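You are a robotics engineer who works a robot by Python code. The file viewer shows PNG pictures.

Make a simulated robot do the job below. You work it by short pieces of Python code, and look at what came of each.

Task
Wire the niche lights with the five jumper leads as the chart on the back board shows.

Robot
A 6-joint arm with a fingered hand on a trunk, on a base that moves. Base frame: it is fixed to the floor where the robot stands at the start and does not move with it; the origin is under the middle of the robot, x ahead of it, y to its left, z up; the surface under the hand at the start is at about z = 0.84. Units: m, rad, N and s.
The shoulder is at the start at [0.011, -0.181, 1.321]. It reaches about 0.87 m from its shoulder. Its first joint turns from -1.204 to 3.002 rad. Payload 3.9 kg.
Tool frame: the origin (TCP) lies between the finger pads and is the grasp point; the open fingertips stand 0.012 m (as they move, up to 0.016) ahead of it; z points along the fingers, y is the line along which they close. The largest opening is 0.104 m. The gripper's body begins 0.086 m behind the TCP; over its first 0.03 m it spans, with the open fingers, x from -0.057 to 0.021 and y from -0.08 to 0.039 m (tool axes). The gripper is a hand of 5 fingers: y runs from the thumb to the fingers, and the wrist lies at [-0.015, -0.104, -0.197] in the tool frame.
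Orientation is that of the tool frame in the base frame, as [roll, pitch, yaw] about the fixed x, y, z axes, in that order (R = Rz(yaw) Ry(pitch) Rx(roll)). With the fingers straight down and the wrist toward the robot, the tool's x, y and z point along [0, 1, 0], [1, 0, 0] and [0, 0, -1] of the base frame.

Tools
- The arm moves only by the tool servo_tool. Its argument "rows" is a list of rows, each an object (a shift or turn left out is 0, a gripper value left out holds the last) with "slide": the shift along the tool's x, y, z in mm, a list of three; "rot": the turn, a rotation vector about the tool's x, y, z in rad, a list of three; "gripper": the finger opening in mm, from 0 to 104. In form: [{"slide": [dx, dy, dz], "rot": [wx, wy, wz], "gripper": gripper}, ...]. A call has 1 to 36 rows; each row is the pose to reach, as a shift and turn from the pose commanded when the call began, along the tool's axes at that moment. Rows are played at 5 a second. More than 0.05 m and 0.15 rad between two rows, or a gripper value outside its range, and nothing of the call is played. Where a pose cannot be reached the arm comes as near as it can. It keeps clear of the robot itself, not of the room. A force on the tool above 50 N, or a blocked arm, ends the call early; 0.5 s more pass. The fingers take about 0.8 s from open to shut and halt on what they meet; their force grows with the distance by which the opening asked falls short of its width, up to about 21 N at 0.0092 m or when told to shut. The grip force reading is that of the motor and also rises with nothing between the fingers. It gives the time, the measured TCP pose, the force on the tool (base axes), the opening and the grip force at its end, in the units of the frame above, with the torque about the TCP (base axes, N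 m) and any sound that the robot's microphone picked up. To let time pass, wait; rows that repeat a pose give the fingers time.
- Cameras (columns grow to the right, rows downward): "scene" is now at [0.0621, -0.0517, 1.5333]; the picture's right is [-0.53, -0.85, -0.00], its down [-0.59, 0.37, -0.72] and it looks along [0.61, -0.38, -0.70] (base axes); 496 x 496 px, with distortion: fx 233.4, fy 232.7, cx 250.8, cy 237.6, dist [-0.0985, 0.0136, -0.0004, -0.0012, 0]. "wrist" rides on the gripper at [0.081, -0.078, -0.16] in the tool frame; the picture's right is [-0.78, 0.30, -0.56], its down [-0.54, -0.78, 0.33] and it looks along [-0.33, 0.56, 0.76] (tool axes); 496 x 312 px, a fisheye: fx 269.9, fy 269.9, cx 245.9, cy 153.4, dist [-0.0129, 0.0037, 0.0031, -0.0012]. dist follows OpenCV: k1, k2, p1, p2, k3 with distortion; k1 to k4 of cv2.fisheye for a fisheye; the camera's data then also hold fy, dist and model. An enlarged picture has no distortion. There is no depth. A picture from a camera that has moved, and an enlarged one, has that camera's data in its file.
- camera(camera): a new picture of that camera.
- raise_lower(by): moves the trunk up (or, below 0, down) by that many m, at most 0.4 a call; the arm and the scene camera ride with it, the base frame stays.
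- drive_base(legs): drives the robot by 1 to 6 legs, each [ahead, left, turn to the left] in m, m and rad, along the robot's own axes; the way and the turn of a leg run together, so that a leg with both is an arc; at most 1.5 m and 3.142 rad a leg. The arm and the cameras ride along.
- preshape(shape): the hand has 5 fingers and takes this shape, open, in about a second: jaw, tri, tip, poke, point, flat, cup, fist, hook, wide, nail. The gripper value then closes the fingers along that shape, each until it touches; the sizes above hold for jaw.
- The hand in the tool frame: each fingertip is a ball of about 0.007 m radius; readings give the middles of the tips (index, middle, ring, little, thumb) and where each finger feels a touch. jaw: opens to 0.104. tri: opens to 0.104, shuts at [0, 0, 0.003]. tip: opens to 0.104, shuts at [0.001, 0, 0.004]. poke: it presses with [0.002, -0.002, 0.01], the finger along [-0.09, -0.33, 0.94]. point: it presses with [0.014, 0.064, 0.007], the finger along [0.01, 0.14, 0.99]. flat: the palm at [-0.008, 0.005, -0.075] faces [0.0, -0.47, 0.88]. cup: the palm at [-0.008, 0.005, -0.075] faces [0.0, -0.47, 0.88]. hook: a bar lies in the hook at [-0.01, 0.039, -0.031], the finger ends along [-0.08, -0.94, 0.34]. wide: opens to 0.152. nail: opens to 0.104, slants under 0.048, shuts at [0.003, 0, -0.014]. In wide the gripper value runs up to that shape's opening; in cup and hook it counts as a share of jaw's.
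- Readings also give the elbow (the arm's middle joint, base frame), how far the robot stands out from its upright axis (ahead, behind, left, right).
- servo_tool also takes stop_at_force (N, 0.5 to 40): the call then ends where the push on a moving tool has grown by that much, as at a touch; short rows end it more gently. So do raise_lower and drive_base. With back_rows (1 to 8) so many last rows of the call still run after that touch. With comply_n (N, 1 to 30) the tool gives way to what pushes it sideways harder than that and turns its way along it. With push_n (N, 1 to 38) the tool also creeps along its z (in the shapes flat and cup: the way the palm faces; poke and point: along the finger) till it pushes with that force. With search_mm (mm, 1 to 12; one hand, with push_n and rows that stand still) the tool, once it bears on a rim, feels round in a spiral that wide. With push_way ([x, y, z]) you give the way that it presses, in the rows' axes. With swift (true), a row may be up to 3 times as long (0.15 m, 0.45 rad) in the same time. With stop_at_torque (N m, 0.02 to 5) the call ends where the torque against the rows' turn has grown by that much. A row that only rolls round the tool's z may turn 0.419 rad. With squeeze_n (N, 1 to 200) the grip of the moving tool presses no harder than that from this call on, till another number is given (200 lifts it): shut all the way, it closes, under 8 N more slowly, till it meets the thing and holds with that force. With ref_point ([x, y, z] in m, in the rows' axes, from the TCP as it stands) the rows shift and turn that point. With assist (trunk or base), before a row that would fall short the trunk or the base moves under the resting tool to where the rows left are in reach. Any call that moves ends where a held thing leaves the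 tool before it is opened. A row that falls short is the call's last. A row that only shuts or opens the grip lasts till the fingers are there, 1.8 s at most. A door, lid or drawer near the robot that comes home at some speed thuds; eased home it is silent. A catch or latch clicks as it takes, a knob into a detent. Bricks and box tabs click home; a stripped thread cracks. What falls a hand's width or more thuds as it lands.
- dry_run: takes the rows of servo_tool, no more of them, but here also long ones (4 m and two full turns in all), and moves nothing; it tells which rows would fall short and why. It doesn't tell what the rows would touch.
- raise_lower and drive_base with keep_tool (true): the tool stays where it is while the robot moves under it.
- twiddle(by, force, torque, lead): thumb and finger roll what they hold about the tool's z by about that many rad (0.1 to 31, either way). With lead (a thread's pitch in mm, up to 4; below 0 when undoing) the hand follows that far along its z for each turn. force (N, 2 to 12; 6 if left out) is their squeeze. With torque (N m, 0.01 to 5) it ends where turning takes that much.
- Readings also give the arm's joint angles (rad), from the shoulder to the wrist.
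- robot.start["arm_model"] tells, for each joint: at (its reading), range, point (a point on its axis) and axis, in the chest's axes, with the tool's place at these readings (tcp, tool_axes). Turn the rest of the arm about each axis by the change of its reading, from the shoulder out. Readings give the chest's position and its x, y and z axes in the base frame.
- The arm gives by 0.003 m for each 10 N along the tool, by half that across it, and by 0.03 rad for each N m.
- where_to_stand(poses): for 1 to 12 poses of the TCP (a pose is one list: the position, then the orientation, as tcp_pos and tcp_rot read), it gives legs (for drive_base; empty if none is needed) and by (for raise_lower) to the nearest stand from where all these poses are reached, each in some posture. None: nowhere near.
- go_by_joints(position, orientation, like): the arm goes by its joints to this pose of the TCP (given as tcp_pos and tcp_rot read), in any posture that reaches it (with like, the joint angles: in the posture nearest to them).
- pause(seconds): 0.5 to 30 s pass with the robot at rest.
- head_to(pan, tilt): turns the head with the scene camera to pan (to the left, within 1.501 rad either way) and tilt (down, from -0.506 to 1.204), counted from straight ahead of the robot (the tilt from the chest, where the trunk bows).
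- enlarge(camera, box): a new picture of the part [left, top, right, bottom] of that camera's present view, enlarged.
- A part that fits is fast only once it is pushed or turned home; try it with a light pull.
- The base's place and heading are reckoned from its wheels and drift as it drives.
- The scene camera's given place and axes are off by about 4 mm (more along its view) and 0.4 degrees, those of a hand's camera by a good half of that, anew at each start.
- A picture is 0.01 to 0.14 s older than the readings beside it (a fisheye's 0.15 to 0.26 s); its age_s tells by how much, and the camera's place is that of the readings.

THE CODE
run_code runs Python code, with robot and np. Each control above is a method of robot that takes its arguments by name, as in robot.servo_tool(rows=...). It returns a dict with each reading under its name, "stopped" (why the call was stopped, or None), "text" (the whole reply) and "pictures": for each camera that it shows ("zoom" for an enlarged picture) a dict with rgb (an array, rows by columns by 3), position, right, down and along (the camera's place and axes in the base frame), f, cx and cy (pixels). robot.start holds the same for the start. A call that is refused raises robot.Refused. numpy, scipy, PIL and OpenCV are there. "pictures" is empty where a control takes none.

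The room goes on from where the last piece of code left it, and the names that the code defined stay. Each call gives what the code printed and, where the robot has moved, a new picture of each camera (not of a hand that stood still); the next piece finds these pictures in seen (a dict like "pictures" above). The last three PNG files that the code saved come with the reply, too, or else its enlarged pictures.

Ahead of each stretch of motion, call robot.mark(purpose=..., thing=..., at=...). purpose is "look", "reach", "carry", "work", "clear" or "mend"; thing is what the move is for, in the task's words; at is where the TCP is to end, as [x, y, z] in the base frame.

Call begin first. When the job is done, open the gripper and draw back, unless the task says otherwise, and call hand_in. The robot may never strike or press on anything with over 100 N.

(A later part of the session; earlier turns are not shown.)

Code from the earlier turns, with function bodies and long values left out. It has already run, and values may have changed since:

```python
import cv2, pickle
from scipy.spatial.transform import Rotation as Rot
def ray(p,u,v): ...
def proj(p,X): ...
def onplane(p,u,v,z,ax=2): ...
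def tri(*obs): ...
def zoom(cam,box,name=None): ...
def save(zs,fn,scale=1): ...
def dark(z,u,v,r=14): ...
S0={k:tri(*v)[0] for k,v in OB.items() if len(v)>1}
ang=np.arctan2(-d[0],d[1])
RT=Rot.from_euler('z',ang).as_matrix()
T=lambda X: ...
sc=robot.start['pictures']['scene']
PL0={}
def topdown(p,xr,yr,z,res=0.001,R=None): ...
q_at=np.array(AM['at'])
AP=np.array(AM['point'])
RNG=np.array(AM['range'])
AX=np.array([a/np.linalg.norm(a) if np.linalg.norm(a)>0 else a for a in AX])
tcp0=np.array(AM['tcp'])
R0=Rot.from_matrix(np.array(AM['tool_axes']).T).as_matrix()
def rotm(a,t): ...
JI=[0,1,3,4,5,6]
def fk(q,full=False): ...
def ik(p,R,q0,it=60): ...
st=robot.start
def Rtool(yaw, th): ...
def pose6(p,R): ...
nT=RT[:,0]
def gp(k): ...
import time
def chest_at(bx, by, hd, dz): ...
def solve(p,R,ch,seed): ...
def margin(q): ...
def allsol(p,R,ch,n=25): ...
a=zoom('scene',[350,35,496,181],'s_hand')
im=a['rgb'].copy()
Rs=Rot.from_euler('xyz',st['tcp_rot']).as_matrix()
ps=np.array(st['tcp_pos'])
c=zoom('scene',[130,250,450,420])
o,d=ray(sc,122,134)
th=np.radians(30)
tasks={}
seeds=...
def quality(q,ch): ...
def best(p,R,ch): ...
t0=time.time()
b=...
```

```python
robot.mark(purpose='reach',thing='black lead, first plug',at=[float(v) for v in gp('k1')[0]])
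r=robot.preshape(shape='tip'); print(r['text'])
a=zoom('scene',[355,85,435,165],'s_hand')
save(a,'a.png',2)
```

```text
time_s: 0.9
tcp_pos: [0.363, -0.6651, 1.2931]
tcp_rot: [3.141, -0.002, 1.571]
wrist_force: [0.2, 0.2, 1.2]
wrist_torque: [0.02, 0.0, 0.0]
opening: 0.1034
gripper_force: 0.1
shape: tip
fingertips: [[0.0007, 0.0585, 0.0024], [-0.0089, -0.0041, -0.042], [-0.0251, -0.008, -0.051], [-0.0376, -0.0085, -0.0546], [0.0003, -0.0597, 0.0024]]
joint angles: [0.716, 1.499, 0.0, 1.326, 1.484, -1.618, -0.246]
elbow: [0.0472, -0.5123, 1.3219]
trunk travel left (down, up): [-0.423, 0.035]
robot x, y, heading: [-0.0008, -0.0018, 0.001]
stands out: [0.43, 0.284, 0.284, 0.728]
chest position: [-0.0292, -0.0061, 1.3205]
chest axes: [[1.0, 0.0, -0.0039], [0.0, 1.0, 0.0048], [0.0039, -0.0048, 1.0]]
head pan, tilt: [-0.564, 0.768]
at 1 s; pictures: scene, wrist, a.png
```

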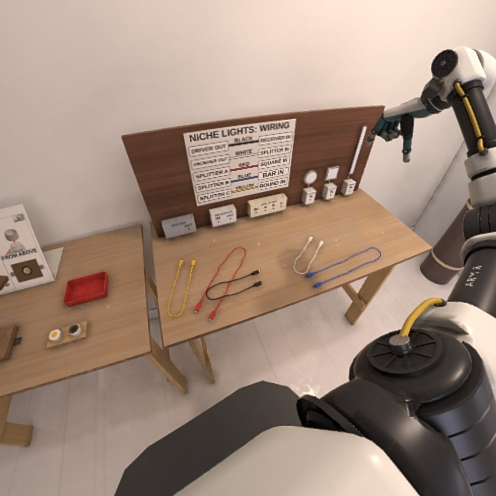

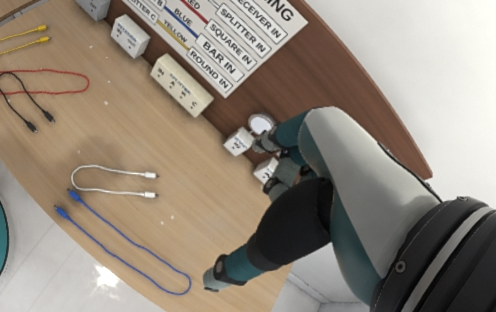

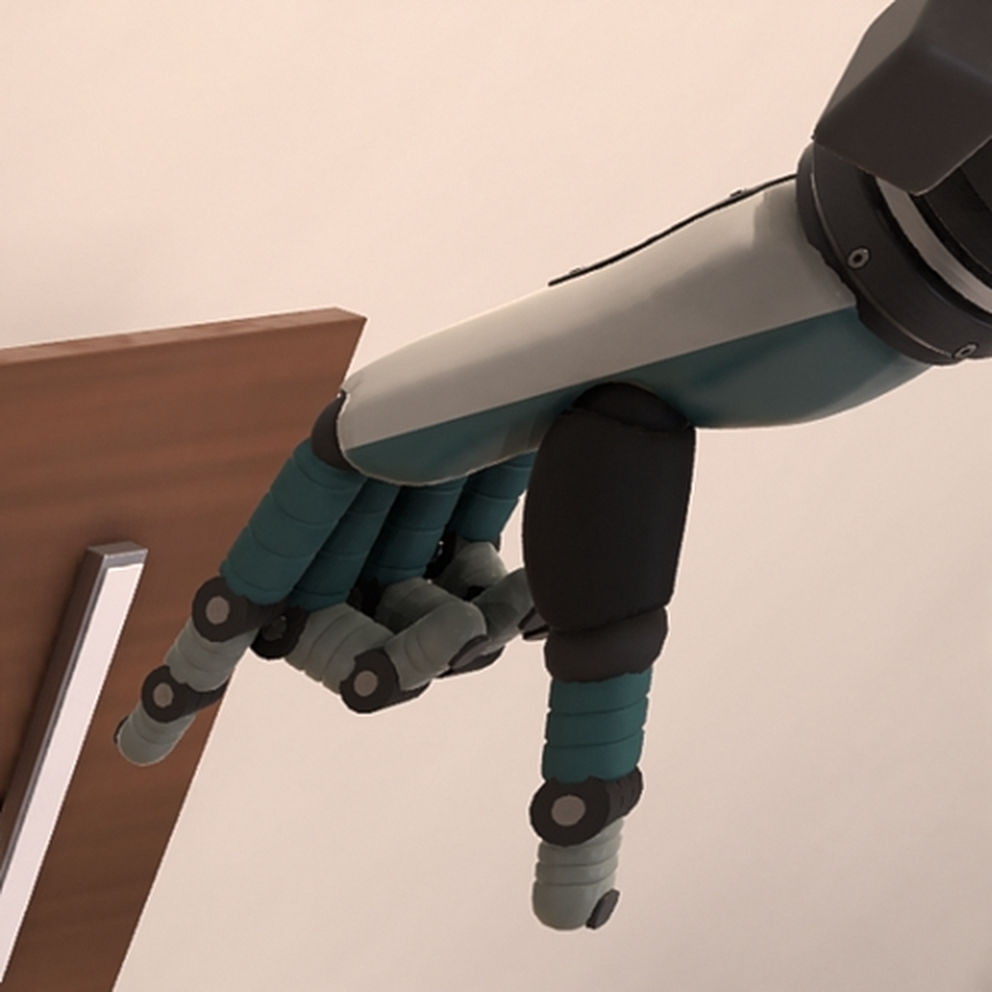

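```python
cur=r
def TP(r): return np.array(r['tcp_pos']),Rot.from_euler('xyz',r['tcp_rot']).as_matrix()
def intool(p,r):
    t,R=TP(r); q=dict(p)
    q['position']=R.T@(np.array(p['position'])-t)
    for k in ['right','down','along']: q[k]=R.T@np.array(p[k])
    return q
at=intool(a,cur)
for nm,u,v,x in [('idxtip',148,737,0.001),('idxDIP',166,693,0.003),('idxPIP',221,607,0.006),('thumbtip',566,898,0.0),('thumbIP',575,810,0),('midDIP',372,683,-0.009),('midDIPlow',365,712,-0.009),('midPIP',280,633,-0.01),('ringDIPlow',465,672,-0.026),('littleDIPlow',530,640,-0.04)]:
    print(nm,onplane(at,u/2,v/2,x,0))
# vectorised IK
def rotv(a,t):
    K=np.array([[0,-a[2],a[1]],[a[2],0,-a[0]],[-a[1],a[0],0]])
    return np.eye(3)+np.sin(t)[:,None,None]*K+(1-np.cos(t))[:,None,None]*(K@K)
def fkv(Q):
    N=len(Q);R=np.tile(np.eye(3),(N,1,1));t=np.zeros((N,3));pts=[];axs=[]
    for i in JI:
        pts.append(R@AP[i]+t);axs.append(R@AX[i])
        Ri=rotv(AX[i],Q[:,i]-q_at[i]); t=t+np.einsum('nij,nj->ni',R,AP[i]-Ri@AP[i]); R=R@Ri
    return R@tcp0+t,R@R0,np.stack(pts,1),np.stack(axs,1)
def ikv(P,Rs,Q0,it=30):
    Q=Q0.copy()
    for _ in range(it):
        pc,Rc,pts,axs=fkv(Q)
        e=np.c_[P-pc,0.25*Rot.from_matrix(Rs@Rc.transpose(0,2,1)).as_rotvec()]
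        J=np.concatenate([np.cross(axs,pc[:,None]-pts),0.25*axs],2).transpose(0,2,1)
        dq=np.einsum('nij,ni->nj',J,np.linalg.solve(J@J.transpose(0,2,1)+1e-4*np.eye(6),e[...,None])[...,0])
        m=np.abs(dq).max(1,keepdims=True); dq*=np.minimum(1,0.5/np.maximum(m,1e-9))
        Q[:,JI]+=dq; Q=np.clip(Q,RNG[:,0],RNG[:,1])
    return Q,np.linalg.norm(e,axis=1),pts
import itertools
def mkstands(bxs,bys,hds,dzs):
    L=np.array(list(itertools.product(bxs,bys,hds,dzs)))
    cs=[chest_at(b[0],b[1],np.radians(b[2]),b[3]) for b in L]
    return L,np.array([c[0] for c in cs]),np.array([c[1] for c in cs])
def score(p,R,ST,sign=-1):
    L,C,RC=ST
    out=np.full(len(L),-1.0);QQ=np.zeros((len(L),7))
    w=p+R@np.array([-0.015,-0.104,-0.197])
    idx=np.nonzero(np.linalg.norm(w-C-RC@AP[1],axis=1)<0.66)[0]
    if not len(idx): return out,QQ
    P=np.einsum('nji,nj->ni',RC[idx],p-C[idx]); Rs=RC[idx].transpose(0,2,1)@R
    for s in (seeds[:3] if sign<0 else seeds2):
        Q,e,pts=ikv(P,Rs,np.tile(s,(len(idx),1)),22)
        m=np.minimum(Q-RNG[:,0],RNG[:,1]-Q)[:,JI].min(1); m=np.minimum(m,Q[:,3]-0.25)
        el=(C[idx]+np.einsum('nij,nj->ni',RC[idx],pts[:,2]))@RT
        clr=np.hypot(np.maximum(0.40-el[:,0],0),np.maximum(el[:,2]-0.83,0))
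        m=np.where((e<1e-3)&(Q[:,5]*sign>0)&(clr>0.12),m,-1)
        b=m>out[idx]; out[idx[b]]=m[b]; QQ[idx[b]]=Q[b]
    return out,QQ
seeds2=[np.array(s) for s in ([1.0,0.2,0,1.0,2.5,1.5,-1.4],[0.3,0.5,0,1.8,-1.9,1.6,2.5],[0.8,0.8,0,1.2,2.5,1.5,-0.5])]
ST=mkstands([-0.05,0.03,0.09],np.arange(-0.7,0.61,0.1),[-15,0,15,30,45,60],[0.03,-0.05,-0.12,-0.2])
t0=time.time()
SC={k:score(*tasks[k],ST) for k in tasks if k[-1]!='2'}
print(time.time()-t0)
def top(keys,n=6):
    m=np.min([SC[k][0] for k in keys],0)
    print(keys)
    for i in np.argsort(-m)[:n]:
        if m[i]>0: print('  ',ST[0][i],round(m[i],2))
top(['k1']);top(['k1','drv']);top(['k1','drv','rin']);top(['w1','rout']);top(['w1','rout','sin']);top(['r1','A']);top(['b1','B']);top(['y1','C'])
```

```text
idxtip [0.001  0.0575 0.0067]
idxDIP [ 0.003   0.0558 -0.0057]
idxPIP [ 0.006   0.0479 -0.03  ]
thumbtip [ 0.     -0.0581  0.0065]
thumbIP [ 0.     -0.0508 -0.012 ]
midDIP [-0.009   0.0111 -0.0198]
midDIPlow [-0.009   0.0098 -0.0132]
midPIP [-0.01    0.0392 -0.0233]
ringDIPlow [-0.026  -0.0014 -0.023 ]
littleDIPlow [-0.04   -0.0064 -0.0295]
4.308186292648315
['k1']
   [ 0.03 -0.   60.   -0.05] 0.36
   [ 0.03  0.1  60.    0.03] 0.32
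   [ 0.03  0.2  60.    0.03] 0.29
   [ 0.09  0.1  60.    0.03] 0.27
   [ 0.09 -0.   60.    0.03] 0.25
   [ 0.09  0.2  45.    0.03] 0.22
['k1', 'drv']
   [ 0.03 -0.   60.   -0.05] 0.36
   [ 0.03  0.1  60.    0.03] 0.32
   [ 0.03  0.2  60.    0.03] 0.29
   [ 0.09  0.1  60.    0.03] 0.27
   [ 0.09 -0.   60.    0.03] 0.25
   [ 0.09  0.2  45.    0.03] 0.22
['k1', 'drv', 'rin']
   [ 0.03 -0.   60.   -0.05] 0.36
   [ 0.03  0.1  60.    0.03] 0.32
   [ 0.09 -0.   60.    0.03] 0.25
   [ 0.09  0.2  45.    0.03] 0.22
   [ 0.09  0.1  45.   -0.05] 0.17
   [ 0.03 -0.1  60.   -0.12] 0.15
['w1', 'rout']
   [ 0.03  0.1  30.   -0.2 ] 0.4
   [ 0.09 -0.2  60.    0.03] 0.4
   [ 0.09  0.1  15.   -0.12] 0.38
   [ 0.09  0.1  30.   -0.05] 0.32
   [ 0.09  0.2  30.   -0.2 ] 0.28
   [ 0.03 -0.   30.   -0.12] 0.26
['w1', 'rout', 'sin']
   [ 0.09  0.1  30.   -0.05] 0.32
   [ 0.09 -0.2  60.    0.03] 0.29
   [ 0.09  0.1  15.   -0.12] 0.28
   [ 0.09  0.2  30.   -0.2 ] 0.28
   [ 0.03 -0.   30.   -0.12] 0.26
   [ 0.09 -0.1  45.   -0.05] 0.23
['r1', 'A']
   [ 0.09 -0.1  45.    0.03] 0.57
   [ 0.09 -0.2  45.    0.03] 0.54
   [ 0.03 -0.1  45.   -0.05] 0.54
   [ 0.03 -0.2  45.   -0.05] 0.54
   [ 0.09 -0.   45.    0.03] 0.54
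   [ 0.09 -0.1  30.   -0.05] 0.52
['b1', 'B']
   [ 0.09 -0.5  60.    0.03] 0.37
   [ 0.09 -0.4  45.    0.03] 0.35
   [ 0.09 -0.2  15.   -0.05] 0.25
   [ 0.09 -0.5  45.   -0.05] 0.25
   [ 0.09 -0.4  45.   -0.05] 0.24
   [ 0.09 -0.5  60.   -0.05] 0.23
['y1', 'C']
   [ 0.09 -0.   30.   -0.05] 0.24
   [ 0.09 -0.   30.   -0.12] 0.11
   [ 0.09 -0.   45.   -0.05] 0.09
   [ 0.03 -0.1  60.   -0.05] 0.09
   [ 0.09 -0.1  45.   -0.05] 0.07
   [ 0.03 -0.   45.   -0.12] 0.07
at 1 s; pictures: none, as the robot has not moved
```

```python
w=seen['wrist']
z=zoom('wrist',[0,190,110,300]); save(z,'a.png')
for u,v in [(2,225),(8,250),(3,272)]:
    print([onplane(w,u,v,h) for h in (0.15,0.3)])
ST=mkstands([0.0,0.04,0.08],np.arange(-0.2,0.31,0.05),[20,30,40,50,60],[0.0,-0.05,-0.1,-0.15])
SC={k:score(*tasks[k],ST) for k in ['k1','k2','w1','w2','drv','rin','rout','sin','A','r1','r2']}
top(['k1','k2','drv','rin'],8);top(['w1','w2','rout','sin'],8);top(['k1','k2','drv','rin','w1','w2','rout','sin']);top(['r1','r2','A'])
m=np.min([SC[k][0] for k in ['k1','k2','drv','rin']],0)
for i in np.argsort(-m)[:6]:
    print(ST[0][i]); 
    for k in ['k1','k2','drv','rin']: print('   ',k,SC[k][1][i])
```

```text
[array([ 0.1683, -0.1876,  0.15  ]), array([ 0.1817, -0.2334,  0.3   ])]
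[array([ 0.089 , -0.2675,  0.15  ]), array([ 0.1115, -0.3042,  0.3   ])]
[array([-0.0136, -0.2891,  0.15  ]), array([ 0.0207, -0.3233,  0.3   ])]
['k1', 'k2', 'drv', 'rin']
   [ 0.04  0.2  50.    0.  ] 0.26
   [ 0.08 -0.   60.    0.  ] 0.24
   [ 0.   0.1 60.   0. ] 0.2
   [ 0.08  0.1  50.    0.  ] 0.19
   [ 0.04  0.05 60.    0.  ] 0.19
   [ 0.04 -0.   60.    0.  ] 0.19
   [ 0.04 -0.05 60.   -0.05] 0.18
   [ 0.08  0.25 40.    0.  ] 0.17
['w1', 'w2', 'rout', 'sin']
   [ 0.08  0.1  20.   -0.15] 0.35
   [ 0.08  0.05 20.   -0.1 ] 0.33
   [ 0.08 -0.   20.   -0.05] 0.29
   [ 0.08  0.1  30.   -0.05] 0.27
   [ 0.08  0.1  20.   -0.1 ] 0.25
   [ 0.08 -0.05 20.   -0.05] 0.23
   [ 0.04  0.05 30.   -0.1 ] 0.22
   [ 0.04  0.1  30.   -0.15] 0.22
['k1', 'k2', 'drv', 'rin', 'w1', 'w2', 'rout', 'sin']
   [ 0.08  0.1  50.    0.  ] 0.09
['r1', 'r2', 'A']
   [ 0.04 -0.2  50.    0.  ] 0.53
   [ 0.04 -0.2  40.   -0.05] 0.47
   [ 0.04 -0.15 50.    0.  ] 0.47
   [ 0.08 -0.15 40.    0.  ] 0.45
   [ 0.04 -0.1  50.    0.  ] 0.45
   [ 0.08 -0.2  50.    0.  ] 0.44
[ 0.04  0.2  50.    0.  ]
    k1 [-0.4068  1.0693  0.      1.0741  1.1001 -1.7519 -2.6414]
    k2 [-0.8448  1.2715  0.      1.43    1.4092 -1.4981 -2.3978]
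    drv [ 0.2799  0.7737  0.      0.7927 -0.075  -1.1898  2.3833]
    rin [ 0.1881  0.9206  0.      0.5707  0.1169 -0.909   2.2951]
[ 0.08 -0.   60.    0.  ]
    k1 [-0.6896  1.2091  0.      1.6399  1.4917 -1.6485 -2.0119]
    k2 [-0.8551  1.2855  0.      1.8478  1.5182 -1.5012 -1.8704]
    drv [ 0.2324  0.6525  0.      1.0651 -0.1496 -1.5601  2.5725]
    rin [-0.2341  0.9598  0.      1.2703  0.2466 -1.4291  2.7572]
[ 0.   0.1 60.   0. ]
    k1 [-0.4862  1.1153  0.      1.1152  1.3024 -1.7377 -2.4791]
    k2 [-0.888   1.3156  0.      1.4523  1.5836 -1.4583 -2.2754]
    drv [ 0.4609  0.7747  0.      0.4941 -0.1406 -1.1394  2.4368]
    rin [ 0.2353  0.9301  0.      0.4538  0.1157 -0.9503  2.3702]
[ 0.08  0.1  50.    0.  ]
    k1 [-0.5238  1.0975  0.      1.5012  1.2394 -1.8132 -2.2545]
    k2 [-0.776   1.2244  0.      1.7418  1.3598 -1.626  -2.0826]
    drv [ 0.2636  0.6273  0.      1.0436 -0.2024 -1.4389  2.4489]
    rin [-0.0593  0.8893  0.      1.1174  0.1147 -1.2809  2.5313]
[ 0.04  0.05 60.    0.  ]
    k1 [-0.6634  1.2049  0.      1.4254  1.4697 -1.6543 -2.2192]
    k2 [-0.9611  1.3902  0.      1.6763  1.6276 -1.3799 -2.0678]
    drv [ 0.2727  0.7339  0.      0.8793 -0.0924 -1.3985  2.5243]
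    rin [-0.1436  0.9782  0.      1.0102  0.262  -1.2457  2.6282]
[ 0.04 -0.   60.    0.  ]
    k1 [-0.482   1.1     0.      1.4562  1.3574 -1.8196 -2.1387]
    k2 [-0.6911  1.1947  0.      1.7003  1.4594 -1.6634 -1.9777]
    drv [ 0.4329  0.6406  0.      0.7568 -0.2279 -1.3984  2.5136]
    rin [ 0.0171  0.8874  0.      0.9902  0.1286 -1.3316  2.5826]
at 1 s; pictures: a.png
```

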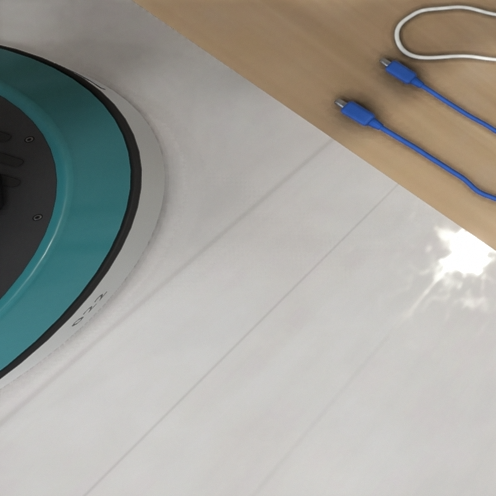

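```python
def track(poses,ST,Q0,ok0):
    L,C,RC=ST
    idx=np.nonzero(ok0>0)[0]; out=np.full(len(L),-1.0); QQ=np.zeros((len(L),7))
    if not len(idx): return out,QQ
    Q=Q0[idx].copy(); mm=ok0[idx].copy()
    for p,R in poses:
        P=np.einsum('nji,nj->ni',RC[idx],p-C[idx]); Rs=RC[idx].transpose(0,2,1)@R
        Q,e,pts=ikv(P,Rs,Q,8)
        m=np.minimum(Q-RNG[:,0],RNG[:,1]-Q)[:,JI].min(1); m=np.minimum(m,Q[:,3]-0.25)
        el=(C[idx]+np.einsum('nij,nj->ni',RC[idx],pts[:,2]))@RT
        clr=np.hypot(np.maximum(0.40-el[:,0],0),np.maximum(el[:,2]-0.83,0))
        mm=np.minimum(mm,np.where((e<1.5e-3)&(clr>0.11),m,-1))
    out[idx]=mm; QQ[idx]=Q
    return out,QQ
def pathposes(s,k,n=10):
    p0=tasks[s][0]; p1,y1=gp(k)
    return [(p0+(p1-p0)*t+np.array([0,0,0.05*np.sin(np.pi*t)]),Rtool(ang+(y1-ang)*t,th)) for t in np.linspace(0,1,n+1)[1:]]
ST=mkstands([-0.05,0.02,0.09],np.arange(-0.2,0.61,0.075),[-45,-30,-15,0,10,20,30,45],[0.03,-0.05,-0.12,-0.2,-0.28,-0.36])
t0=time.time()
for sign in (-1,1):
    sc_={s:score(*tasks[s],ST,sign) for s in ['drv','rin','rout','sin']}
    for s,k in [('drv','k1'),('rin','k1'),('rin','k2'),('rout','w1'),('sin','w2')]:
        m,Q=track(pathposes(s,k),ST,sc_[s][1],sc_[s][0])
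        print(sign,s,k)
        for i in np.argsort(-m)[:4]:
            if m[i]>0: print('   ',ST[0][i],round(m[i],2),sc_[s][1][i][JI].round(2),Q[i][JI].round(2))
    m,Q=score(*tasks['k1'],ST,sign)
    if sign<0: m=np.where(Q[:,6]>0,m,-1)
    print('k1 alone',sign)
    for i in np.argsort(-m)[:8]:
        if m[i]>0: print('   ',ST[0][i],round(m[i],2),Q[i][JI].round(2))
print(time.time()-t0)
```

```text
-1 drv k1
    [ 0.09   0.475 30.    -0.36 ] 0.06 [-0.42  1.92  1.13  1.24 -1.05  2.17] [-0.52  1.75  0.63  1.39 -1.79  2.82]
    [ 0.09   0.325 10.    -0.12 ] 0.05 [ 0.96  0.25  0.55 -0.57 -1.1   1.91] [ 0.78  0.55  0.61 -0.28 -1.94  2.88]
    [ 0.09   0.325  0.    -0.2  ] 0.03 [ 1.24  0.07  0.28 -0.69 -1.08  1.88] [ 1.04  0.37  0.5  -0.53 -1.98  2.77]
-1 rin k1
-1 rin k2
-1 rout w1
    [ 0.09   0.025 20.    -0.05 ] 0.34 [ 0.76  0.24  0.69 -0.62 -1.19  2.12] [ 0.42  0.65  0.81 -0.18 -1.59  2.64]
    [ 0.09  0.1  20.   -0.12] 0.32 [ 0.74  0.39  0.91 -0.44 -1.31  1.92] [ 0.47  0.82  0.78 -0.09 -1.57  2.5 ]
    [ 0.09  0.1  30.   -0.05] 0.31 [ 0.48  0.58  0.95 -0.27 -1.25  2.1 ] [ 0.17  0.92  0.7   0.19 -1.41  2.68]
    [ 0.09  0.1  10.   -0.2 ] 0.3 [ 0.99  0.19  0.78 -0.58 -1.34  1.79] [ 0.82  0.64  0.72 -0.39 -1.64  2.3 ]
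-1 sin w2
    [ 0.09  0.1  20.   -0.12] 0.37 [ 0.78  0.59  0.71 -0.28 -1.11  1.83] [ 0.25  0.93  0.95  0.12 -1.6   2.57]
    [ 0.09   0.175 20.    -0.2  ] 0.34 [ 0.96  0.72  0.59 -0.2  -1.1   1.64] [ 0.51  1.04  0.67  0.05 -1.49  2.33]
    [ 0.09   0.025 20.    -0.05 ] 0.32 [ 0.75  0.43  0.62 -0.45 -1.04  2.02] [ 0.23  0.75  0.99 -0.02 -1.63  2.68]
    [ 0.09  0.1  10.   -0.2 ] 0.31 [ 1.08  0.39  0.56 -0.45 -1.14  1.71] [ 0.66  0.74  0.89 -0.25 -1.69  2.3 ]
k1 alone -1
    [ 0.09   0.475 30.    -0.36 ] 0.19 [-0.52  1.75  0.63  1.39 -1.79  2.82]
    [ 0.09   0.475 30.    -0.28 ] 0.11 [-0.98  1.79  0.63  1.79 -1.56  2.9 ]
    [ 0.09   0.325 10.    -0.12 ] 0.07 [ 0.78  0.55  0.61 -0.28 -1.94  2.88]
    [ 0.09   0.325  0.    -0.2  ] 0.03 [ 1.04  0.37  0.5  -0.53 -1.98  2.77]
    [ 0.02  0.25 10.   -0.2 ] 0.03 [ 1.14  0.4   0.31 -0.48 -1.98  2.93]
    [ 0.09  0.4  10.   -0.28] 0.03 [ 1.1   0.7   0.48 -0.48 -1.98  2.6 ]
    [ 0.09  0.25  0.   -0.12] 0.01 [ 0.88  0.24  0.6  -0.49 -2.    2.93]
1 drv k1
1 rin k1
    [ 0.09  0.25 45.    0.03] 0.11 [ 0.08  1.08  0.55 -2.75  0.79 -1.06] [-0.29  1.08  0.62 -2.2   1.58  0.05]
    [ 0.09  0.1  45.   -0.05] 0.06 [ 0.04  1.14  1.17 -2.8   1.36 -0.82] [-0.43  1.24  1.24 -1.9   1.84  0.55]
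    [ 0.02   0.175 45.    -0.12 ] 0.04 [ 0.35  1.19  0.78 -2.82  1.2  -1.18] [-0.44  1.43  0.95 -1.83  1.83  0.24]
1 rin k2
    [ 0.09  0.25 45.    0.03] 0.11 [ 0.08  1.08  0.55 -2.75  0.79 -1.06] [-0.66  1.15  0.95 -1.94  1.49  0.26]
    [ 0.09  0.1  45.   -0.05] 0.07 [ 0.04  1.14  1.17 -2.8   1.36 -0.82] [-0.75  1.41  1.46 -1.67  1.61  0.73]
1 rout w1
    [ 0.09  0.1   0.   -0.2 ] 0.22 [ 1.14  0.17  0.72  2.62  1.31 -1.54] [ 1.06  0.58  0.65  2.63  1.6  -1.05]
    [ 0.09   0.025  0.    -0.12 ] 0.22 [ 1.15  0.03  0.47  2.46  1.18 -1.3 ] [ 0.87  0.46  0.79  2.63  1.65 -0.91]
    [ 0.09  0.1   0.   -0.28] 0.2 [ 1.24  0.17  0.79  2.63  1.45 -1.63] [ 1.11  0.61  0.81  2.6   1.76 -1.19]
    [ 0.09   0.025  0.    -0.2  ] 0.14 [ 1.13  0.04  0.77  2.52  1.39 -1.47] [ 0.89  0.5   1.01  2.63  1.85 -1.05]
1 sin w2
    [ 0.09 -0.05  0.   -0.12] 0.12 [ 1.15  0.11  0.46  2.52  1.13 -1.35] [ 0.65  0.46  1.19  2.67  1.89 -0.92]
    [ 0.09   0.025  0.    -0.2  ] 0.11 [ 1.19  0.24  0.62  2.67  1.23 -1.57] [ 0.77  0.61  1.15  2.74  1.89 -1.06]
    [ 0.09  -0.125 10.    -0.05 ] 0.06 [ 0.96  0.17  0.62  2.51  1.19 -1.21] [ 0.43  0.52  1.26  2.8   1.93 -0.67]
    [ 0.09   0.025 45.     0.03 ] 0.04 [ 0.05  1.06  0.75 -2.82  0.95 -0.94] [-0.51  1.13  0.64 -2.27  1.15 -0.32]
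k1 alone 1
    [ 0.09   0.175 45.    -0.05 ] 0.41 [-0.74  1.4   1.12 -1.66  1.59  0.41]
    [ 0.09   0.325 45.    -0.05 ] 0.39 [-0.73  1.31  0.64 -1.73  1.48 -0.06]
    [ 0.09  0.25 45.    0.03] 0.37 [-0.29  1.08  0.62 -2.2   1.58  0.05]
    [ 0.09   0.175 45.     0.03 ] 0.29 [-0.29  1.05  0.86 -2.2   1.71  0.26]
    [ 0.02  0.25 45.   -0.12] 0.29 [-0.54  1.44  0.73 -1.78  1.72  0.03]
    [ 0.02  0.25 45.   -0.05] 0.25 [-0.04  1.18  0.5  -2.35  1.73 -0.1 ]
    [ 0.09  0.25 45.   -0.05] 0.23 [-0.92  1.43  0.94 -1.54  1.45  0.2 ]
    [ 0.09   0.325 30.    -0.05 ] 0.23 [ 0.15  1.1   0.65 -2.64  1.78 -0.18]
5.292693853378296
at 1 s; pictures: none, as the robot has not moved
```

```python
seeds2=[np.array(s) for s in ([0.05,1.1,0,0.9,-2.7,1.1,-0.9],[-0.5,1.4,0,1.2,-2.0,1.3,-0.3],[-0.5,1.8,0,1.0,-1.5,1.0,-1.0])]
ST=mkstands([-0.04,0.02,0.08],np.arange(-0.8,0.41,0.075),[35,45,55,65,75,90],[0.03,0,-0.06,-0.12,-0.2])
t0=time.time()
sc2={s:score(*tasks[s],ST,1) for s in S0}
for s in sc2: sc2[s]=(np.where(sc2[s][1][:,4]<0,sc2[s][0],-1),sc2[s][1])
def show(prs,sc_,n=5):
    res=[track(pathposes(s,k),ST,sc_[s][1],sc_[s][0]) for s,k in prs]
    m=np.min([r[0] for r in res],0); print(prs)
    for i in np.argsort(-m)[:n]:
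        if m[i]>0: print('   ',ST[0][i],round(m[i],2),sc_[prs[0][0]][1][i][JI].round(2),res[0][1][i][JI].round(2))
show([('drv','k1'),('rin','k2')],sc2,8)
show([('rout','w1'),('sin','w2')],sc2,8)
show([('drv','k1'),('rin','k2'),('rout','w1'),('sin','w2')],sc2)
show([('A','r2')],sc2);show([('B','b2')],sc2);show([('bar','b1')],sc2);show([('C','y2')],sc2)
print(time.time()-t0)
```

```text
[('drv', 'k1'), ('rin', 'k2')]
[('rout', 'w1'), ('sin', 'w2')]
[('drv', 'k1'), ('rin', 'k2'), ('rout', 'w1'), ('sin', 'w2')]
[('A', 'r2')]
    [ 0.08  -0.575 90.    -0.06 ] 0.07 [-0.03  1.24  0.94 -2.56  1.67 -0.39] [ 0.12  0.72  1.48 -2.57  0.82 -2.18]
    [ 0.08 -0.35 65.   -0.06] 0.03 [-0.02  1.19  1.24 -2.71  1.64 -0.53] [-0.14  0.62  1.87 -2.47  0.86 -2.46]
[('B', 'b2')]
[('bar', 'b1')]
[('C', 'y2')]
7.516637325286865
at 1 s; pictures: none, as the robot has not moved
```

```python
ST=mkstands([-0.04,0.02,0.08],np.arange(-0.3,0.71,0.05),[35,45,55,65,75,90],[0.03,0,-0.06,-0.12,-0.2])
sc2={s:score(*tasks[s],ST,1) for s in ['drv','rin','k1','k2']}
for s in sc2:
    m=np.where(sc2[s][1][:,4]<0,sc2[s][0],-1); print(s)
    for i in np.argsort(-m)[:10]:
        if m[i]>0: print('   ',ST[0][i],round(m[i],2),sc2[s][1][i][JI].round(2))
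```

```text
drv
    [ 0.02  0.25 55.   -0.12] 0.6 [-0.33  1.49  0.87 -2.27  1.11 -0.83]
    [ 0.02  0.15 65.   -0.06] 0.57 [-0.42  1.41  0.88 -2.3   1.14 -0.62]
    [ 0.08 -0.1  90.    0.03] 0.56 [-0.51  1.24  0.91 -2.3   1.3  -0.23]
    [ 0.08  0.2  45.   -0.2 ] 0.54 [-0.61  1.95  1.25 -1.91  1.16 -0.53]
    [ 0.08  0.3  45.   -0.12] 0.53 [-0.32  1.51  1.12 -2.34  1.15 -0.76]
    [ 0.08  0.1  55.   -0.2 ] 0.52 [-0.32  1.73  1.36 -2.15  1.48 -0.49]
    [ 0.02  0.15 55.   -0.2 ] 0.52 [-0.63  1.87  1.02 -1.86  1.16 -0.65]
    [ 0.08  0.15 65.    0.  ] 0.51 [-0.59  1.37  1.08 -2.35  1.13 -0.37]
    [ 0.08  0.2  55.   -0.06] 0.5 [-0.46  1.46  1.17 -2.36  1.2  -0.51]
    [ 0.02  0.1  75.    0.  ] 0.49 [-0.49  1.29  0.74 -2.29  1.06 -0.55]
rin
    [ 0.08  0.1  45.   -0.2 ] 0.72 [-0.43  1.79  1.26 -2.08  1.25 -0.63]
    [ 0.02  0.05 55.   -0.2 ] 0.7 [-0.31  1.67  1.04 -2.16  1.3  -0.76]
    [ 0.02 -0.1  75.   -0.06] 0.62 [-0.53  1.46  0.91 -2.18  1.22 -0.47]
    [ 0.02 -0.1  65.   -0.2 ] 0.61 [-0.54  1.82  1.06 -1.93  1.34 -0.53]
    [ 0.08 -0.05 55.   -0.2 ] 0.6 [-0.55  1.92  1.33 -1.93  1.34 -0.39]
    [ 0.08 -0.1  65.   -0.12] 0.6 [-0.51  1.65  1.3  -2.13  1.41 -0.3 ]
    [ 0.08 -0.25 90.    0.  ] 0.59 [-0.56  1.33  0.97 -2.2   1.34 -0.21]
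    [ 0.08 -0.05 65.   -0.06] 0.59 [-0.56  1.52  1.23 -2.24  1.29 -0.31]
    [ 0.08 -0.3  90.   -0.06] 0.57 [-0.56  1.48  1.02 -2.08  1.44 -0.2 ]
    [ 0.08 -0.1  75.    0.  ] 0.56 [-0.59  1.36  1.1  -2.3   1.26 -0.25]
k1
    [ 0.08  0.2  55.    0.03] 0.49 [-0.64  1.12  0.74 -1.83  1.49  0.2 ]
    [ 0.08 -0.25 90.    0.03] 0.46 [-0.67  1.08  1.09 -1.42  1.55  0.96]
    [ 0.08  0.15 55.    0.03] 0.45 [-0.61  1.12  0.88 -1.85  1.56  0.34]
    [ 0.08 -0.1  75.    0.03] 0.44 [-0.71  1.11  1.15 -1.57  1.55  0.82]
    [ 0.02 -0.2  90.    0.03] 0.43 [-0.68  1.09  0.85 -1.41  1.58  0.71]
    [ 0.08 -0.   65.    0.03] 0.42 [-0.66  1.12  1.1  -1.71  1.59  0.67]
    [ 0.08  0.1  55.    0.  ] 0.42 [-0.69  1.23  1.08 -1.73  1.59  0.51]
    [ 0.02 -0.05 75.    0.03] 0.41 [-0.63  1.1   0.85 -1.62  1.6   0.55]
    [ 0.02  0.05 65.    0.  ] 0.4 [-0.67  1.2   0.87 -1.64  1.6   0.43]
    [ 0.08 -0.15 55.   -0.2 ] 0.4 [-0.76  1.96  1.58 -0.97  1.59  0.98]
k2
    [ 0.02  0.2  55.    0.03] 0.5 [-0.6   1.12  0.75 -1.88  1.51  0.2 ]
    [ 0.08  0.25 45.    0.03] 0.49 [-0.6   1.14  0.91 -1.98  1.51  0.23]
    [ 0.08  0.3  45.    0.03] 0.48 [-0.58  1.12  0.73 -1.99  1.45  0.07]
    [ 0.08  0.35 35.   -0.06] 0.48 [-0.64  1.37  0.86 -1.88  1.53  0.02]
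    [-0.04 -0.   75.    0.03] 0.45 [-0.7   1.11  0.79 -1.6   1.55  0.44]
    [ 0.08 -0.25 90.    0.03] 0.45 [-0.7   1.06  1.29 -1.46  1.5   1.11]
    [-0.04  0.1  65.    0.  ] 0.45 [-0.7   1.19  0.77 -1.65  1.56  0.3 ]
    [ 0.08  0.3  35.   -0.06] 0.44 [-0.67  1.41  1.04 -1.83  1.57  0.18]
    [ 0.08  0.2  45.    0.  ] 0.44 [-0.72  1.25  1.14 -1.83  1.54  0.42]
    [ 0.08 -0.2  75.   -0.06] 0.44 [-0.7   1.33  1.56 -1.38  1.57  1.21]
at 1 s; pictures: none, as the robot has not moved
```

```python
def evalQ(Q,e,C,RC):
    pc,Rc,pts,axs=fkv(Q)
    m=np.minimum(Q-RNG[:,0],RNG[:,1]-Q)[:,JI].min(1); m=np.minimum(m,Q[:,3]-0.25)
    J=np.concatenate([np.cross(axs,pc[:,None]-pts),0.25*axs],2)
    sv=np.linalg.svd(J,compute_uv=False)[:,-1]
    el=(C+np.einsum('nij,nj->ni',RC,pts[:,2]))@RT
    clr=np.hypot(np.maximum(0.40-el[:,0],0),np.maximum(el[:,2]-0.83,0))
    return np.where((e<1.5e-3)&(clr>0.115),np.minimum(m,sv*8),-1)
SEED={-1:[np.array(s) for s in ([1.03,0.2,0,0.73,-0.6,-1.4,1.8],[0.7,0.5,0,0.8,-0.3,-1.7,2.7],[0.4,0.4,0,1.8,1.1,-1.5,0.1])],
      1:[np.array(s) for s in ([1.0,0.2,0,0.8,2.5,1.4,-1.3],[0.8,0.5,0,0.9,2.6,1.8,-0.6])]}
def score(p,R,ST,sign=-1):
    L,C,RC=ST
    out=np.full(len(L),-1.0);QQ=np.zeros((len(L),7))
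    w=p+R@np.array([-0.015,-0.104,-0.197])
    idx=np.nonzero(np.linalg.norm(w-C-RC@AP[1],axis=1)<0.66)[0]
    if not len(idx): return out,QQ
    P=np.einsum('nji,nj->ni',RC[idx],p-C[idx]); Rs=RC[idx].transpose(0,2,1)@R
    for s in SEED[sign]:
        Q,e,pts=ikv(P,Rs,np.tile(s,(len(idx),1)),22)
        m=evalQ(Q,e,C[idx],RC[idx]); m=np.where((Q[:,5]*sign>0)&(Q[:,1]<1.25)&((Q[:,6]>-1.5) if sign<0 else (Q[:,4]>0)),m,-1)
        b=m>out[idx]; out[idx[b]]=m[b]; QQ[idx[b]]=Q[b]
    return out,QQ
def track(poses,ST,Q0,ok0):
    L,C,RC=ST
    idx=np.nonzero(ok0>0)[0]; out=np.full(len(L),-1.0); QQ=np.zeros((len(L),7))
    if not len(idx): return out,QQ
    Q=Q0[idx].copy(); mm=ok0[idx].copy()
    for p,R in poses:
        P=np.einsum('nji,nj->ni',RC[idx],p-C[idx]); Rs=RC[idx].transpose(0,2,1)@R
        Q,e,pts=ikv(P,Rs,Q,8)
        mm=np.minimum(mm,evalQ(Q,e,C[idx],RC[idx]))
    out[idx]=mm; QQ[idx]=Q
    return out,QQ
ST=mkstands([0.09,0.12,0.15],np.arange(-0.1,0.56,0.05),[-40,-30,-20,-10,0,10,20],[0.03,0,-0.05,-0.1,-0.15,-0.2,-0.27])
t0=time.time()
for sign in (-1,1):
    sc_={s:score(*tasks[s],ST,sign) for s in ['drv','rin','k1','k2']}
    for s in ['k1','k2']:
        m=sc_[s][0]; print(sign,s)
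        for i in np.argsort(-m)[:6]:
            if m[i]>0: print('   ',ST[0][i],round(m[i],2),sc_[s][1][i][JI].round(2))
    show([('drv','k1')],sc_);show([('drv','k1'),('rin','k2')],sc_)
print(time.time()-t0)
```

```text
-1 k1
    [ 0.15  0.45 10.   -0.15] 0.19 [ 0.79  0.77  0.46 -0.22 -1.76  2.72]
    [ 0.09  0.4  20.   -0.15] 0.15 [ 0.68  0.86  0.53 -0.06 -1.85  2.81]
    [ 0.15  0.45 20.   -0.1 ] 0.15 [ 0.41  0.94  0.56  0.17 -1.72  2.85]
    [ 0.15  0.4   0.   -0.15] 0.15 [ 0.88  0.51  0.56 -0.41 -1.86  2.73]
    [ 0.15  0.45  0.   -0.27] 0.14 [ 1.16  0.6   0.4  -0.55 -1.86  2.55]
    [ 0.15  0.4  10.   -0.1 ] 0.14 [ 0.59  0.7   0.7  -0.12 -1.86  2.84]
-1 k2
    [ 0.15  0.45  0.   -0.1 ] 0.25 [ 0.69  0.6   0.63 -0.29 -1.75  2.72]
    [ 0.12  0.45  0.   -0.15] 0.23 [ 0.86  0.58  0.53 -0.38 -1.77  2.67]
    [ 0.15  0.5   0.   -0.2 ] 0.23 [ 0.89  0.7   0.55 -0.37 -1.78  2.55]
    [  0.15   0.45 -10.    -0.15] 0.22 [ 0.95  0.41  0.47 -0.53 -1.73  2.65]
    [ 0.09  0.45 10.   -0.15] 0.22 [ 0.76  0.76  0.53 -0.21 -1.79  2.71]
    [ 0.12  0.45 10.   -0.1 ] 0.22 [ 0.55  0.77  0.66 -0.08 -1.77  2.78]
[('drv', 'k1')]
    [ 0.15  0.45 20.   -0.1 ] 0.15 [ 0.44  0.74  1.05 -0.05 -1.19  1.89] [ 0.41  0.94  0.56  0.17 -1.72  2.85]
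    [ 0.15  0.45 10.   -0.15] 0.15 [ 0.75  0.51  0.93 -0.25 -1.21  1.69] [ 0.79  0.77  0.46 -0.22 -1.76  2.72]
    [  0.15   0.35 -10.    -0.15] 0.12 [ 1.03 -0.06  0.55 -0.7  -1.09  1.8 ] [ 0.97  0.25  0.51 -0.58 -1.88  2.77]
    [ 0.15  0.4   0.   -0.15] 0.12 [ 0.91  0.21  0.79 -0.5  -1.17  1.7 ] [ 0.88  0.51  0.56 -0.41 -1.86  2.73]
    [  0.15   0.3  -10.    -0.1 ] 0.11 [ 0.99 -0.13  0.45 -0.82 -1.03  1.96] [ 0.85  0.16  0.59 -0.57 -1.89  2.86]
[('drv', 'k1'), ('rin', 'k2')]
1 k1
    [  0.15   0.3  -10.    -0.05] 0.17 [ 0.89  0.32  0.58  2.61  1.84 -0.41]
    [ 0.15  0.45  0.   -0.2 ] 0.17 [ 1.09  0.76  0.5   2.66  1.84 -0.72]
    [  0.15   0.35 -10.    -0.1 ] 0.16 [ 0.98  0.4   0.55  2.6   1.85 -0.52]
    [  0.15   0.15 -10.     0.03] 0.15 [ 0.76  0.08  0.58  2.57  1.85 -0.16]
    [0.12 0.15 0.   0.03] 0.14 [ 0.75  0.24  0.56  2.71  1.86 -0.12]
    [ 0.12  0.35  0.   -0.1 ] 0.14 [ 0.93  0.58  0.54  2.72  1.85 -0.48]
1 k2
    [  0.12   0.25 -10.     0.03] 0.24 [ 0.74  0.23  0.59  2.62  1.76 -0.29]
    [  0.15   0.35 -20.    -0.05] 0.23 [ 0.88  0.24  0.63  2.52  1.78 -0.53]
    [  0.12   0.3  -10.     0.  ] 0.23 [ 0.79  0.31  0.59  2.64  1.76 -0.37]
    [  0.15   0.25 -20.     0.03] 0.22 [ 0.77  0.08  0.59  2.49  1.74 -0.33]
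    [  0.12   0.4  -10.    -0.1 ] 0.22 [ 0.94  0.48  0.57  2.63  1.79 -0.59]
    [  0.15   0.3  -20.     0.  ] 0.22 [ 0.83  0.16  0.57  2.51  1.73 -0.41]
[('drv', 'k1')]
    [  0.15   0.3  -10.    -0.05] 0.12 [ 1.    0.02  0.54  2.5   1.01 -1.38] [ 0.89  0.32  0.58  2.61  1.84 -0.41]
    [  0.15   0.35 -10.    -0.1 ] 0.11 [ 1.    0.11  0.68  2.63  1.09 -1.54] [ 0.98  0.4   0.55  2.6   1.85 -0.52]
    [ 0.12  0.3   0.   -0.05] 0.1 [ 0.99  0.19  0.54  2.58  1.03 -1.35] [ 0.84  0.49  0.56  2.74  1.85 -0.37]
    [ 0.12  0.35  0.   -0.1 ] 0.08 [ 0.98  0.28  0.68  2.71  1.11 -1.5 ] [ 0.93  0.58  0.54  2.72  1.85 -0.48]
    [0.15 0.25 0.   0.03] 0.08 [ 0.9   0.1   0.47  2.44  0.95 -1.16] [ 0.7   0.41  0.58  2.79  1.78 -0.23]
[('drv', 'k1'), ('rin', 'k2')]
7.270574331283569
at 1 s; pictures: none, as the robot has not moved
```

```python
SEEDU={-1:[np.array(s) for s in ([-0.5,1.9,0,1.2,1.1,-1.2,2.4],[-0.5,1.9,0,1.2,1.1,-1.2,0.5])],
      1:[np.array(s) for s in ([-0.5,1.9,0,1.2,-2.0,1.2,-0.6],[-0.7,2.0,0,1.4,-1.2,1.6,0.7])]}
def scoreU(p,R,ST,sign=1):
    L,C,RC=ST
    out=np.full(len(L),-1.0);QQ=np.zeros((len(L),7))
    w=p+R@np.array([-0.015,-0.104,-0.197])
    idx=np.nonzero(np.linalg.norm(w-C-RC@AP[1],axis=1)<0.66)[0]
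    if not len(idx): return out,QQ
    P=np.einsum('nji,nj->ni',RC[idx],p-C[idx]); Rs=RC[idx].transpose(0,2,1)@R
    for s in SEEDU[sign]:
        Q,e,pts=ikv(P,Rs,np.tile(s,(len(idx),1)),22)
        m=evalQ(Q,e,C[idx],RC[idx]); m=np.where((Q[:,5]*sign>0)&(Q[:,1]>1.3)&(Q[:,0]<0.3),m,-1)
        b=m>out[idx]; out[idx[b]]=m[b]; QQ[idx[b]]=Q[b]
    return out,QQ
ST=mkstands([0.0,0.06,0.12],np.arange(-0.7,0.46,0.075),[20,30,40,50,60,75],[-0.15,-0.22,-0.3,-0.36,-0.41])
t0=time.time()
scu={s:scoreU(*tasks[s],ST,1) for s in S0}
show([('drv','k1')],scu)
show([('drv','k1'),('rin','k2')],scu,8)
show([('rout','w1'),('sin','w2')],scu,8)
show([('drv','k1'),('rin','k2'),('rout','w1'),('sin','w2')],scu)
show([('A','r2')],scu);show([('B','b2')],scu);show([('bar','b1')],scu);show([('C','y2')],scu)
print(time.time()-t0)
```

```text
[('drv', 'k1')]
    [ 0.12   0.425 20.    -0.3  ] 0.27 [-0.79  2.25  0.92 -1.41  0.83 -1.13] [-0.69  1.9   0.69 -1.57  1.71 -0.36]
    [ 0.12   0.425 20.    -0.36 ] 0.18 [-0.68  2.27  0.89 -1.37  0.92 -1.25] [-0.51  1.93  0.69 -1.7   1.83 -0.43]
    [ 0.12  0.35 20.   -0.22] 0.17 [-0.97  2.4   1.04 -1.45  0.76 -0.79] [-0.83  1.93  0.97 -1.43  1.61 -0.04]
    [ 0.12  0.35 20.   -0.3 ] 0.14 [-0.78  2.38  1.07 -1.43  0.88 -0.93] [-0.46  1.86  1.02 -1.69  1.87 -0.1 ]
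    [ 0.06  0.35 30.   -0.22] 0.13 [-1.02  2.22  0.8  -1.36  0.78 -0.98] [-0.88  1.82  0.7  -1.41  1.63 -0.18]
[('drv', 'k1'), ('rin', 'k2')]
[('rout', 'w1'), ('sin', 'w2')]
    [ 0.12  0.2  20.   -0.41] 0.18 [-0.61  2.36  0.92 -1.34  1.02 -1.24] [-0.57  1.99  0.48 -1.65  1.4  -1.04]
    [ 0.12  0.2  20.   -0.36] 0.15 [-0.67  2.33  0.98 -1.39  0.95 -1.13] [-0.63  1.94  0.54 -1.64  1.34 -0.95]
    [ 0.12  0.2  20.   -0.3 ] 0.14 [-0.77  2.32  1.01 -1.44  0.86 -1.01] [-0.82  1.92  0.55 -1.53  1.24 -0.87]
    [ 0.06   0.125 20.    -0.36 ] 0.02 [-0.96  2.55  0.68 -1.06  0.98 -1.22] [-0.89  2.13  0.51 -1.37  1.38 -0.86]
    [ 0.12   0.125 20.    -0.22 ] 0.0 [-0.97  2.48  1.1  -1.44  0.79 -0.71] [-0.86  1.94  0.88 -1.61  1.22 -0.5 ]
[('drv', 'k1'), ('rin', 'k2'), ('rout', 'w1'), ('sin', 'w2')]
[('A', 'r2')]
    [ 0.    -0.475 75.    -0.41 ] 0.31 [-0.51  2.12  0.66 -1.65  1.6  -0.86] [-0.3   2.26  1.7  -1.01  0.38 -2.26]
    [ 0.   -0.25 50.   -0.41] 0.15 [-0.66  2.28  0.72 -1.43  1.33 -1.02] [-0.16  2.16  2.   -0.86  0.39 -2.67]
    [ 0.06  -0.475 75.    -0.41 ] 0.14 [-0.15  2.02  1.07 -1.9   1.82 -0.66] [-0.29  2.42  1.84 -1.14  0.3  -1.96]
    [ 0.   -0.55 75.   -0.36] 0.11 [-0.96  2.25  0.4  -1.26  1.52 -0.86] [-0.64  2.45  1.58 -0.37  0.12 -2.74]
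    [ 0.   -0.4  60.   -0.41] 0.1 [-0.75  2.33  0.63 -1.35  1.45 -0.92] [-0.4   2.46  1.86 -0.33  0.16 -2.9 ]
[('B', 'b2')]
[('bar', 'b1')]
[('C', 'y2')]
7.971437215805054
at 1 s; pictures: none, as the robot has not moved
```

```python
ST=mkstands([0.0,0.07,0.14],np.arange(-0.75,0.6,0.1),[-20,-5,10,25,40],[0.03,-0.05,-0.15,-0.25])
def scoreA(p,R,ST,sds):
    L,C,RC=ST
    out=np.full(len(L),-1.0);QQ=np.zeros((len(L),7))
    w=p+R@np.array([-0.015,-0.104,-0.197])
    idx=np.nonzero(np.linalg.norm(w-C-RC@AP[1],axis=1)<0.66)[0]
    if not len(idx): return out,QQ
    P=np.einsum('nji,nj->ni',RC[idx],p-C[idx]); Rs=RC[idx].transpose(0,2,1)@R
    for s in sds:
        Q,e,pts=ikv(P,Rs,np.tile(s,(len(idx),1)),22)
        m=evalQ(Q,e,C[idx],RC[idx]); m=np.where((Q[:,5]<0),m,-1)
        b=m>out[idx]; out[idx[b]]=m[b]; QQ[idx[b]]=Q[b]
    return out,QQ
for X in (0.50,0.58):
  for yaw in [-90,-60,0,60,120,150,180,200,220,240,260,275]:
    p=RT@np.array([X,-0.22,0.836]); 
    q7=np.clip(2.0-np.radians(yaw)*0.85,-2.7,2.7)
    m,Q=scoreA(p,Rtool(ang+np.radians(yaw),np.radians(28)),ST,[np.array([0.6,0.5,0,1.0,a,-1.6,q7]) for a in (-0.3,0.8)])
    i=np.argmax(m); print(X,yaw,ST[0][i],round(m[i],2),Q[i][JI].round(2),(m>0.1).sum())
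```

```text
0.5 -90 [ 0.14  0.45 -5.   -0.15] 0.19 [ 0.95  0.5   0.44 -0.42 -1.81  2.72] 3
0.5 -60 [ 0.14  0.45 -5.   -0.05] 0.48 [ 0.49  0.51  0.87 -0.34 -1.53  2.45] 66
0.5 0 [ 0.07  0.35 -5.   -0.05] 0.91 [ 0.09  0.56  1.46 -0.1  -1.09  1.76] 188
0.5 60 [ 0.    0.15 -5.   -0.05] 0.81 [ 0.15  0.41  1.63  0.49 -0.99  0.61] 167
0.5 120 [ 0.07 -0.05 10.    0.03] 0.77 [-0.05  0.47  1.68  1.11 -1.12 -0.27] 199
0.5 150 [ 0.   -0.35 40.    0.03] 0.73 [ 0.2   0.33  1.44  0.99 -1.2  -0.33] 170
0.5 180 [ 0.14 -0.15 40.    0.03] 0.65 [-0.38  0.82  1.81  1.58 -1.19 -0.77] 102
0.5 200 [ 0.14 -0.05 40.    0.03] 0.54 [-0.41  0.97  1.67  1.73 -1.4  -1.19] 51
0.5 220 [ 0.14  0.05 40.    0.03] 0.42 [-0.46  1.04  1.56  1.68 -1.59 -1.57] 15
0.5 240 [ 0.14  0.15 40.    0.03] 0.35 [-0.57  1.09  1.49  1.54 -1.66 -1.95] 10
0.5 260 [ 0.14  0.25 40.    0.03] 0.35 [-0.75  1.14  1.44  1.37 -1.55 -2.32] 9
0.5 275 [ 0.14  0.25 40.    0.03] 0.29 [-0.86  1.16  1.59  1.19 -1.5  -2.36] 7
0.58 -90 [ 0.14  0.45 25.   -0.15] 0.1 [ 0.48  1.04  0.51  0.23 -1.84  2.84] 1
0.58 -60 [ 0.14  0.35 -5.   -0.05] 0.41 [ 0.66  0.28  0.74 -0.55 -1.6   2.54] 39
0.58 0 [ 0.14  0.35 -5.   -0.05] 0.91 [ 0.13  0.54  1.42 -0.12 -1.08  1.74] 222
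0.58 60 [ 0.    0.05 10.   -0.05] 0.82 [ 0.11  0.42  1.63  0.28 -0.95  0.92] 218
0.58 120 [ 0.14 -0.05 10.    0.03] 0.77 [-0.02  0.46  1.64  1.1  -1.13 -0.29] 215
0.58 150 [ 0.07 -0.35 40.    0.03] 0.74 [ 0.23  0.33  1.39  1.   -1.2  -0.35] 151
0.58 180 [ 0.14 -0.15 40.    0.03] 0.61 [-0.09  0.76  1.51  1.57 -1.4  -0.88] 79
0.58 200 [ 0.14 -0.05 40.   -0.05] 0.44 [-0.23  1.12  1.58  1.89 -1.55 -1.15] 27
0.58 220 [ 0.14  0.15 40.   -0.05] 0.25 [-0.4   1.27  1.21  1.87 -1.76 -1.86] 7
0.58 240 [ 0.14  0.15 40.   -0.05] 0.18 [-0.41  1.25  1.39  1.67 -1.82 -1.98] 2
0.58 260 [ 0.14  0.35 40.   -0.05] 0.19 [-0.49  1.22  0.94  1.32 -1.71 -2.76] 6
0.58 275 [ 0.14  0.25 40.    0.03] 0.23 [-0.39  0.97  1.24  0.92 -1.77 -2.65] 3
at 1 s; pictures: none, as the robot has not moved
```

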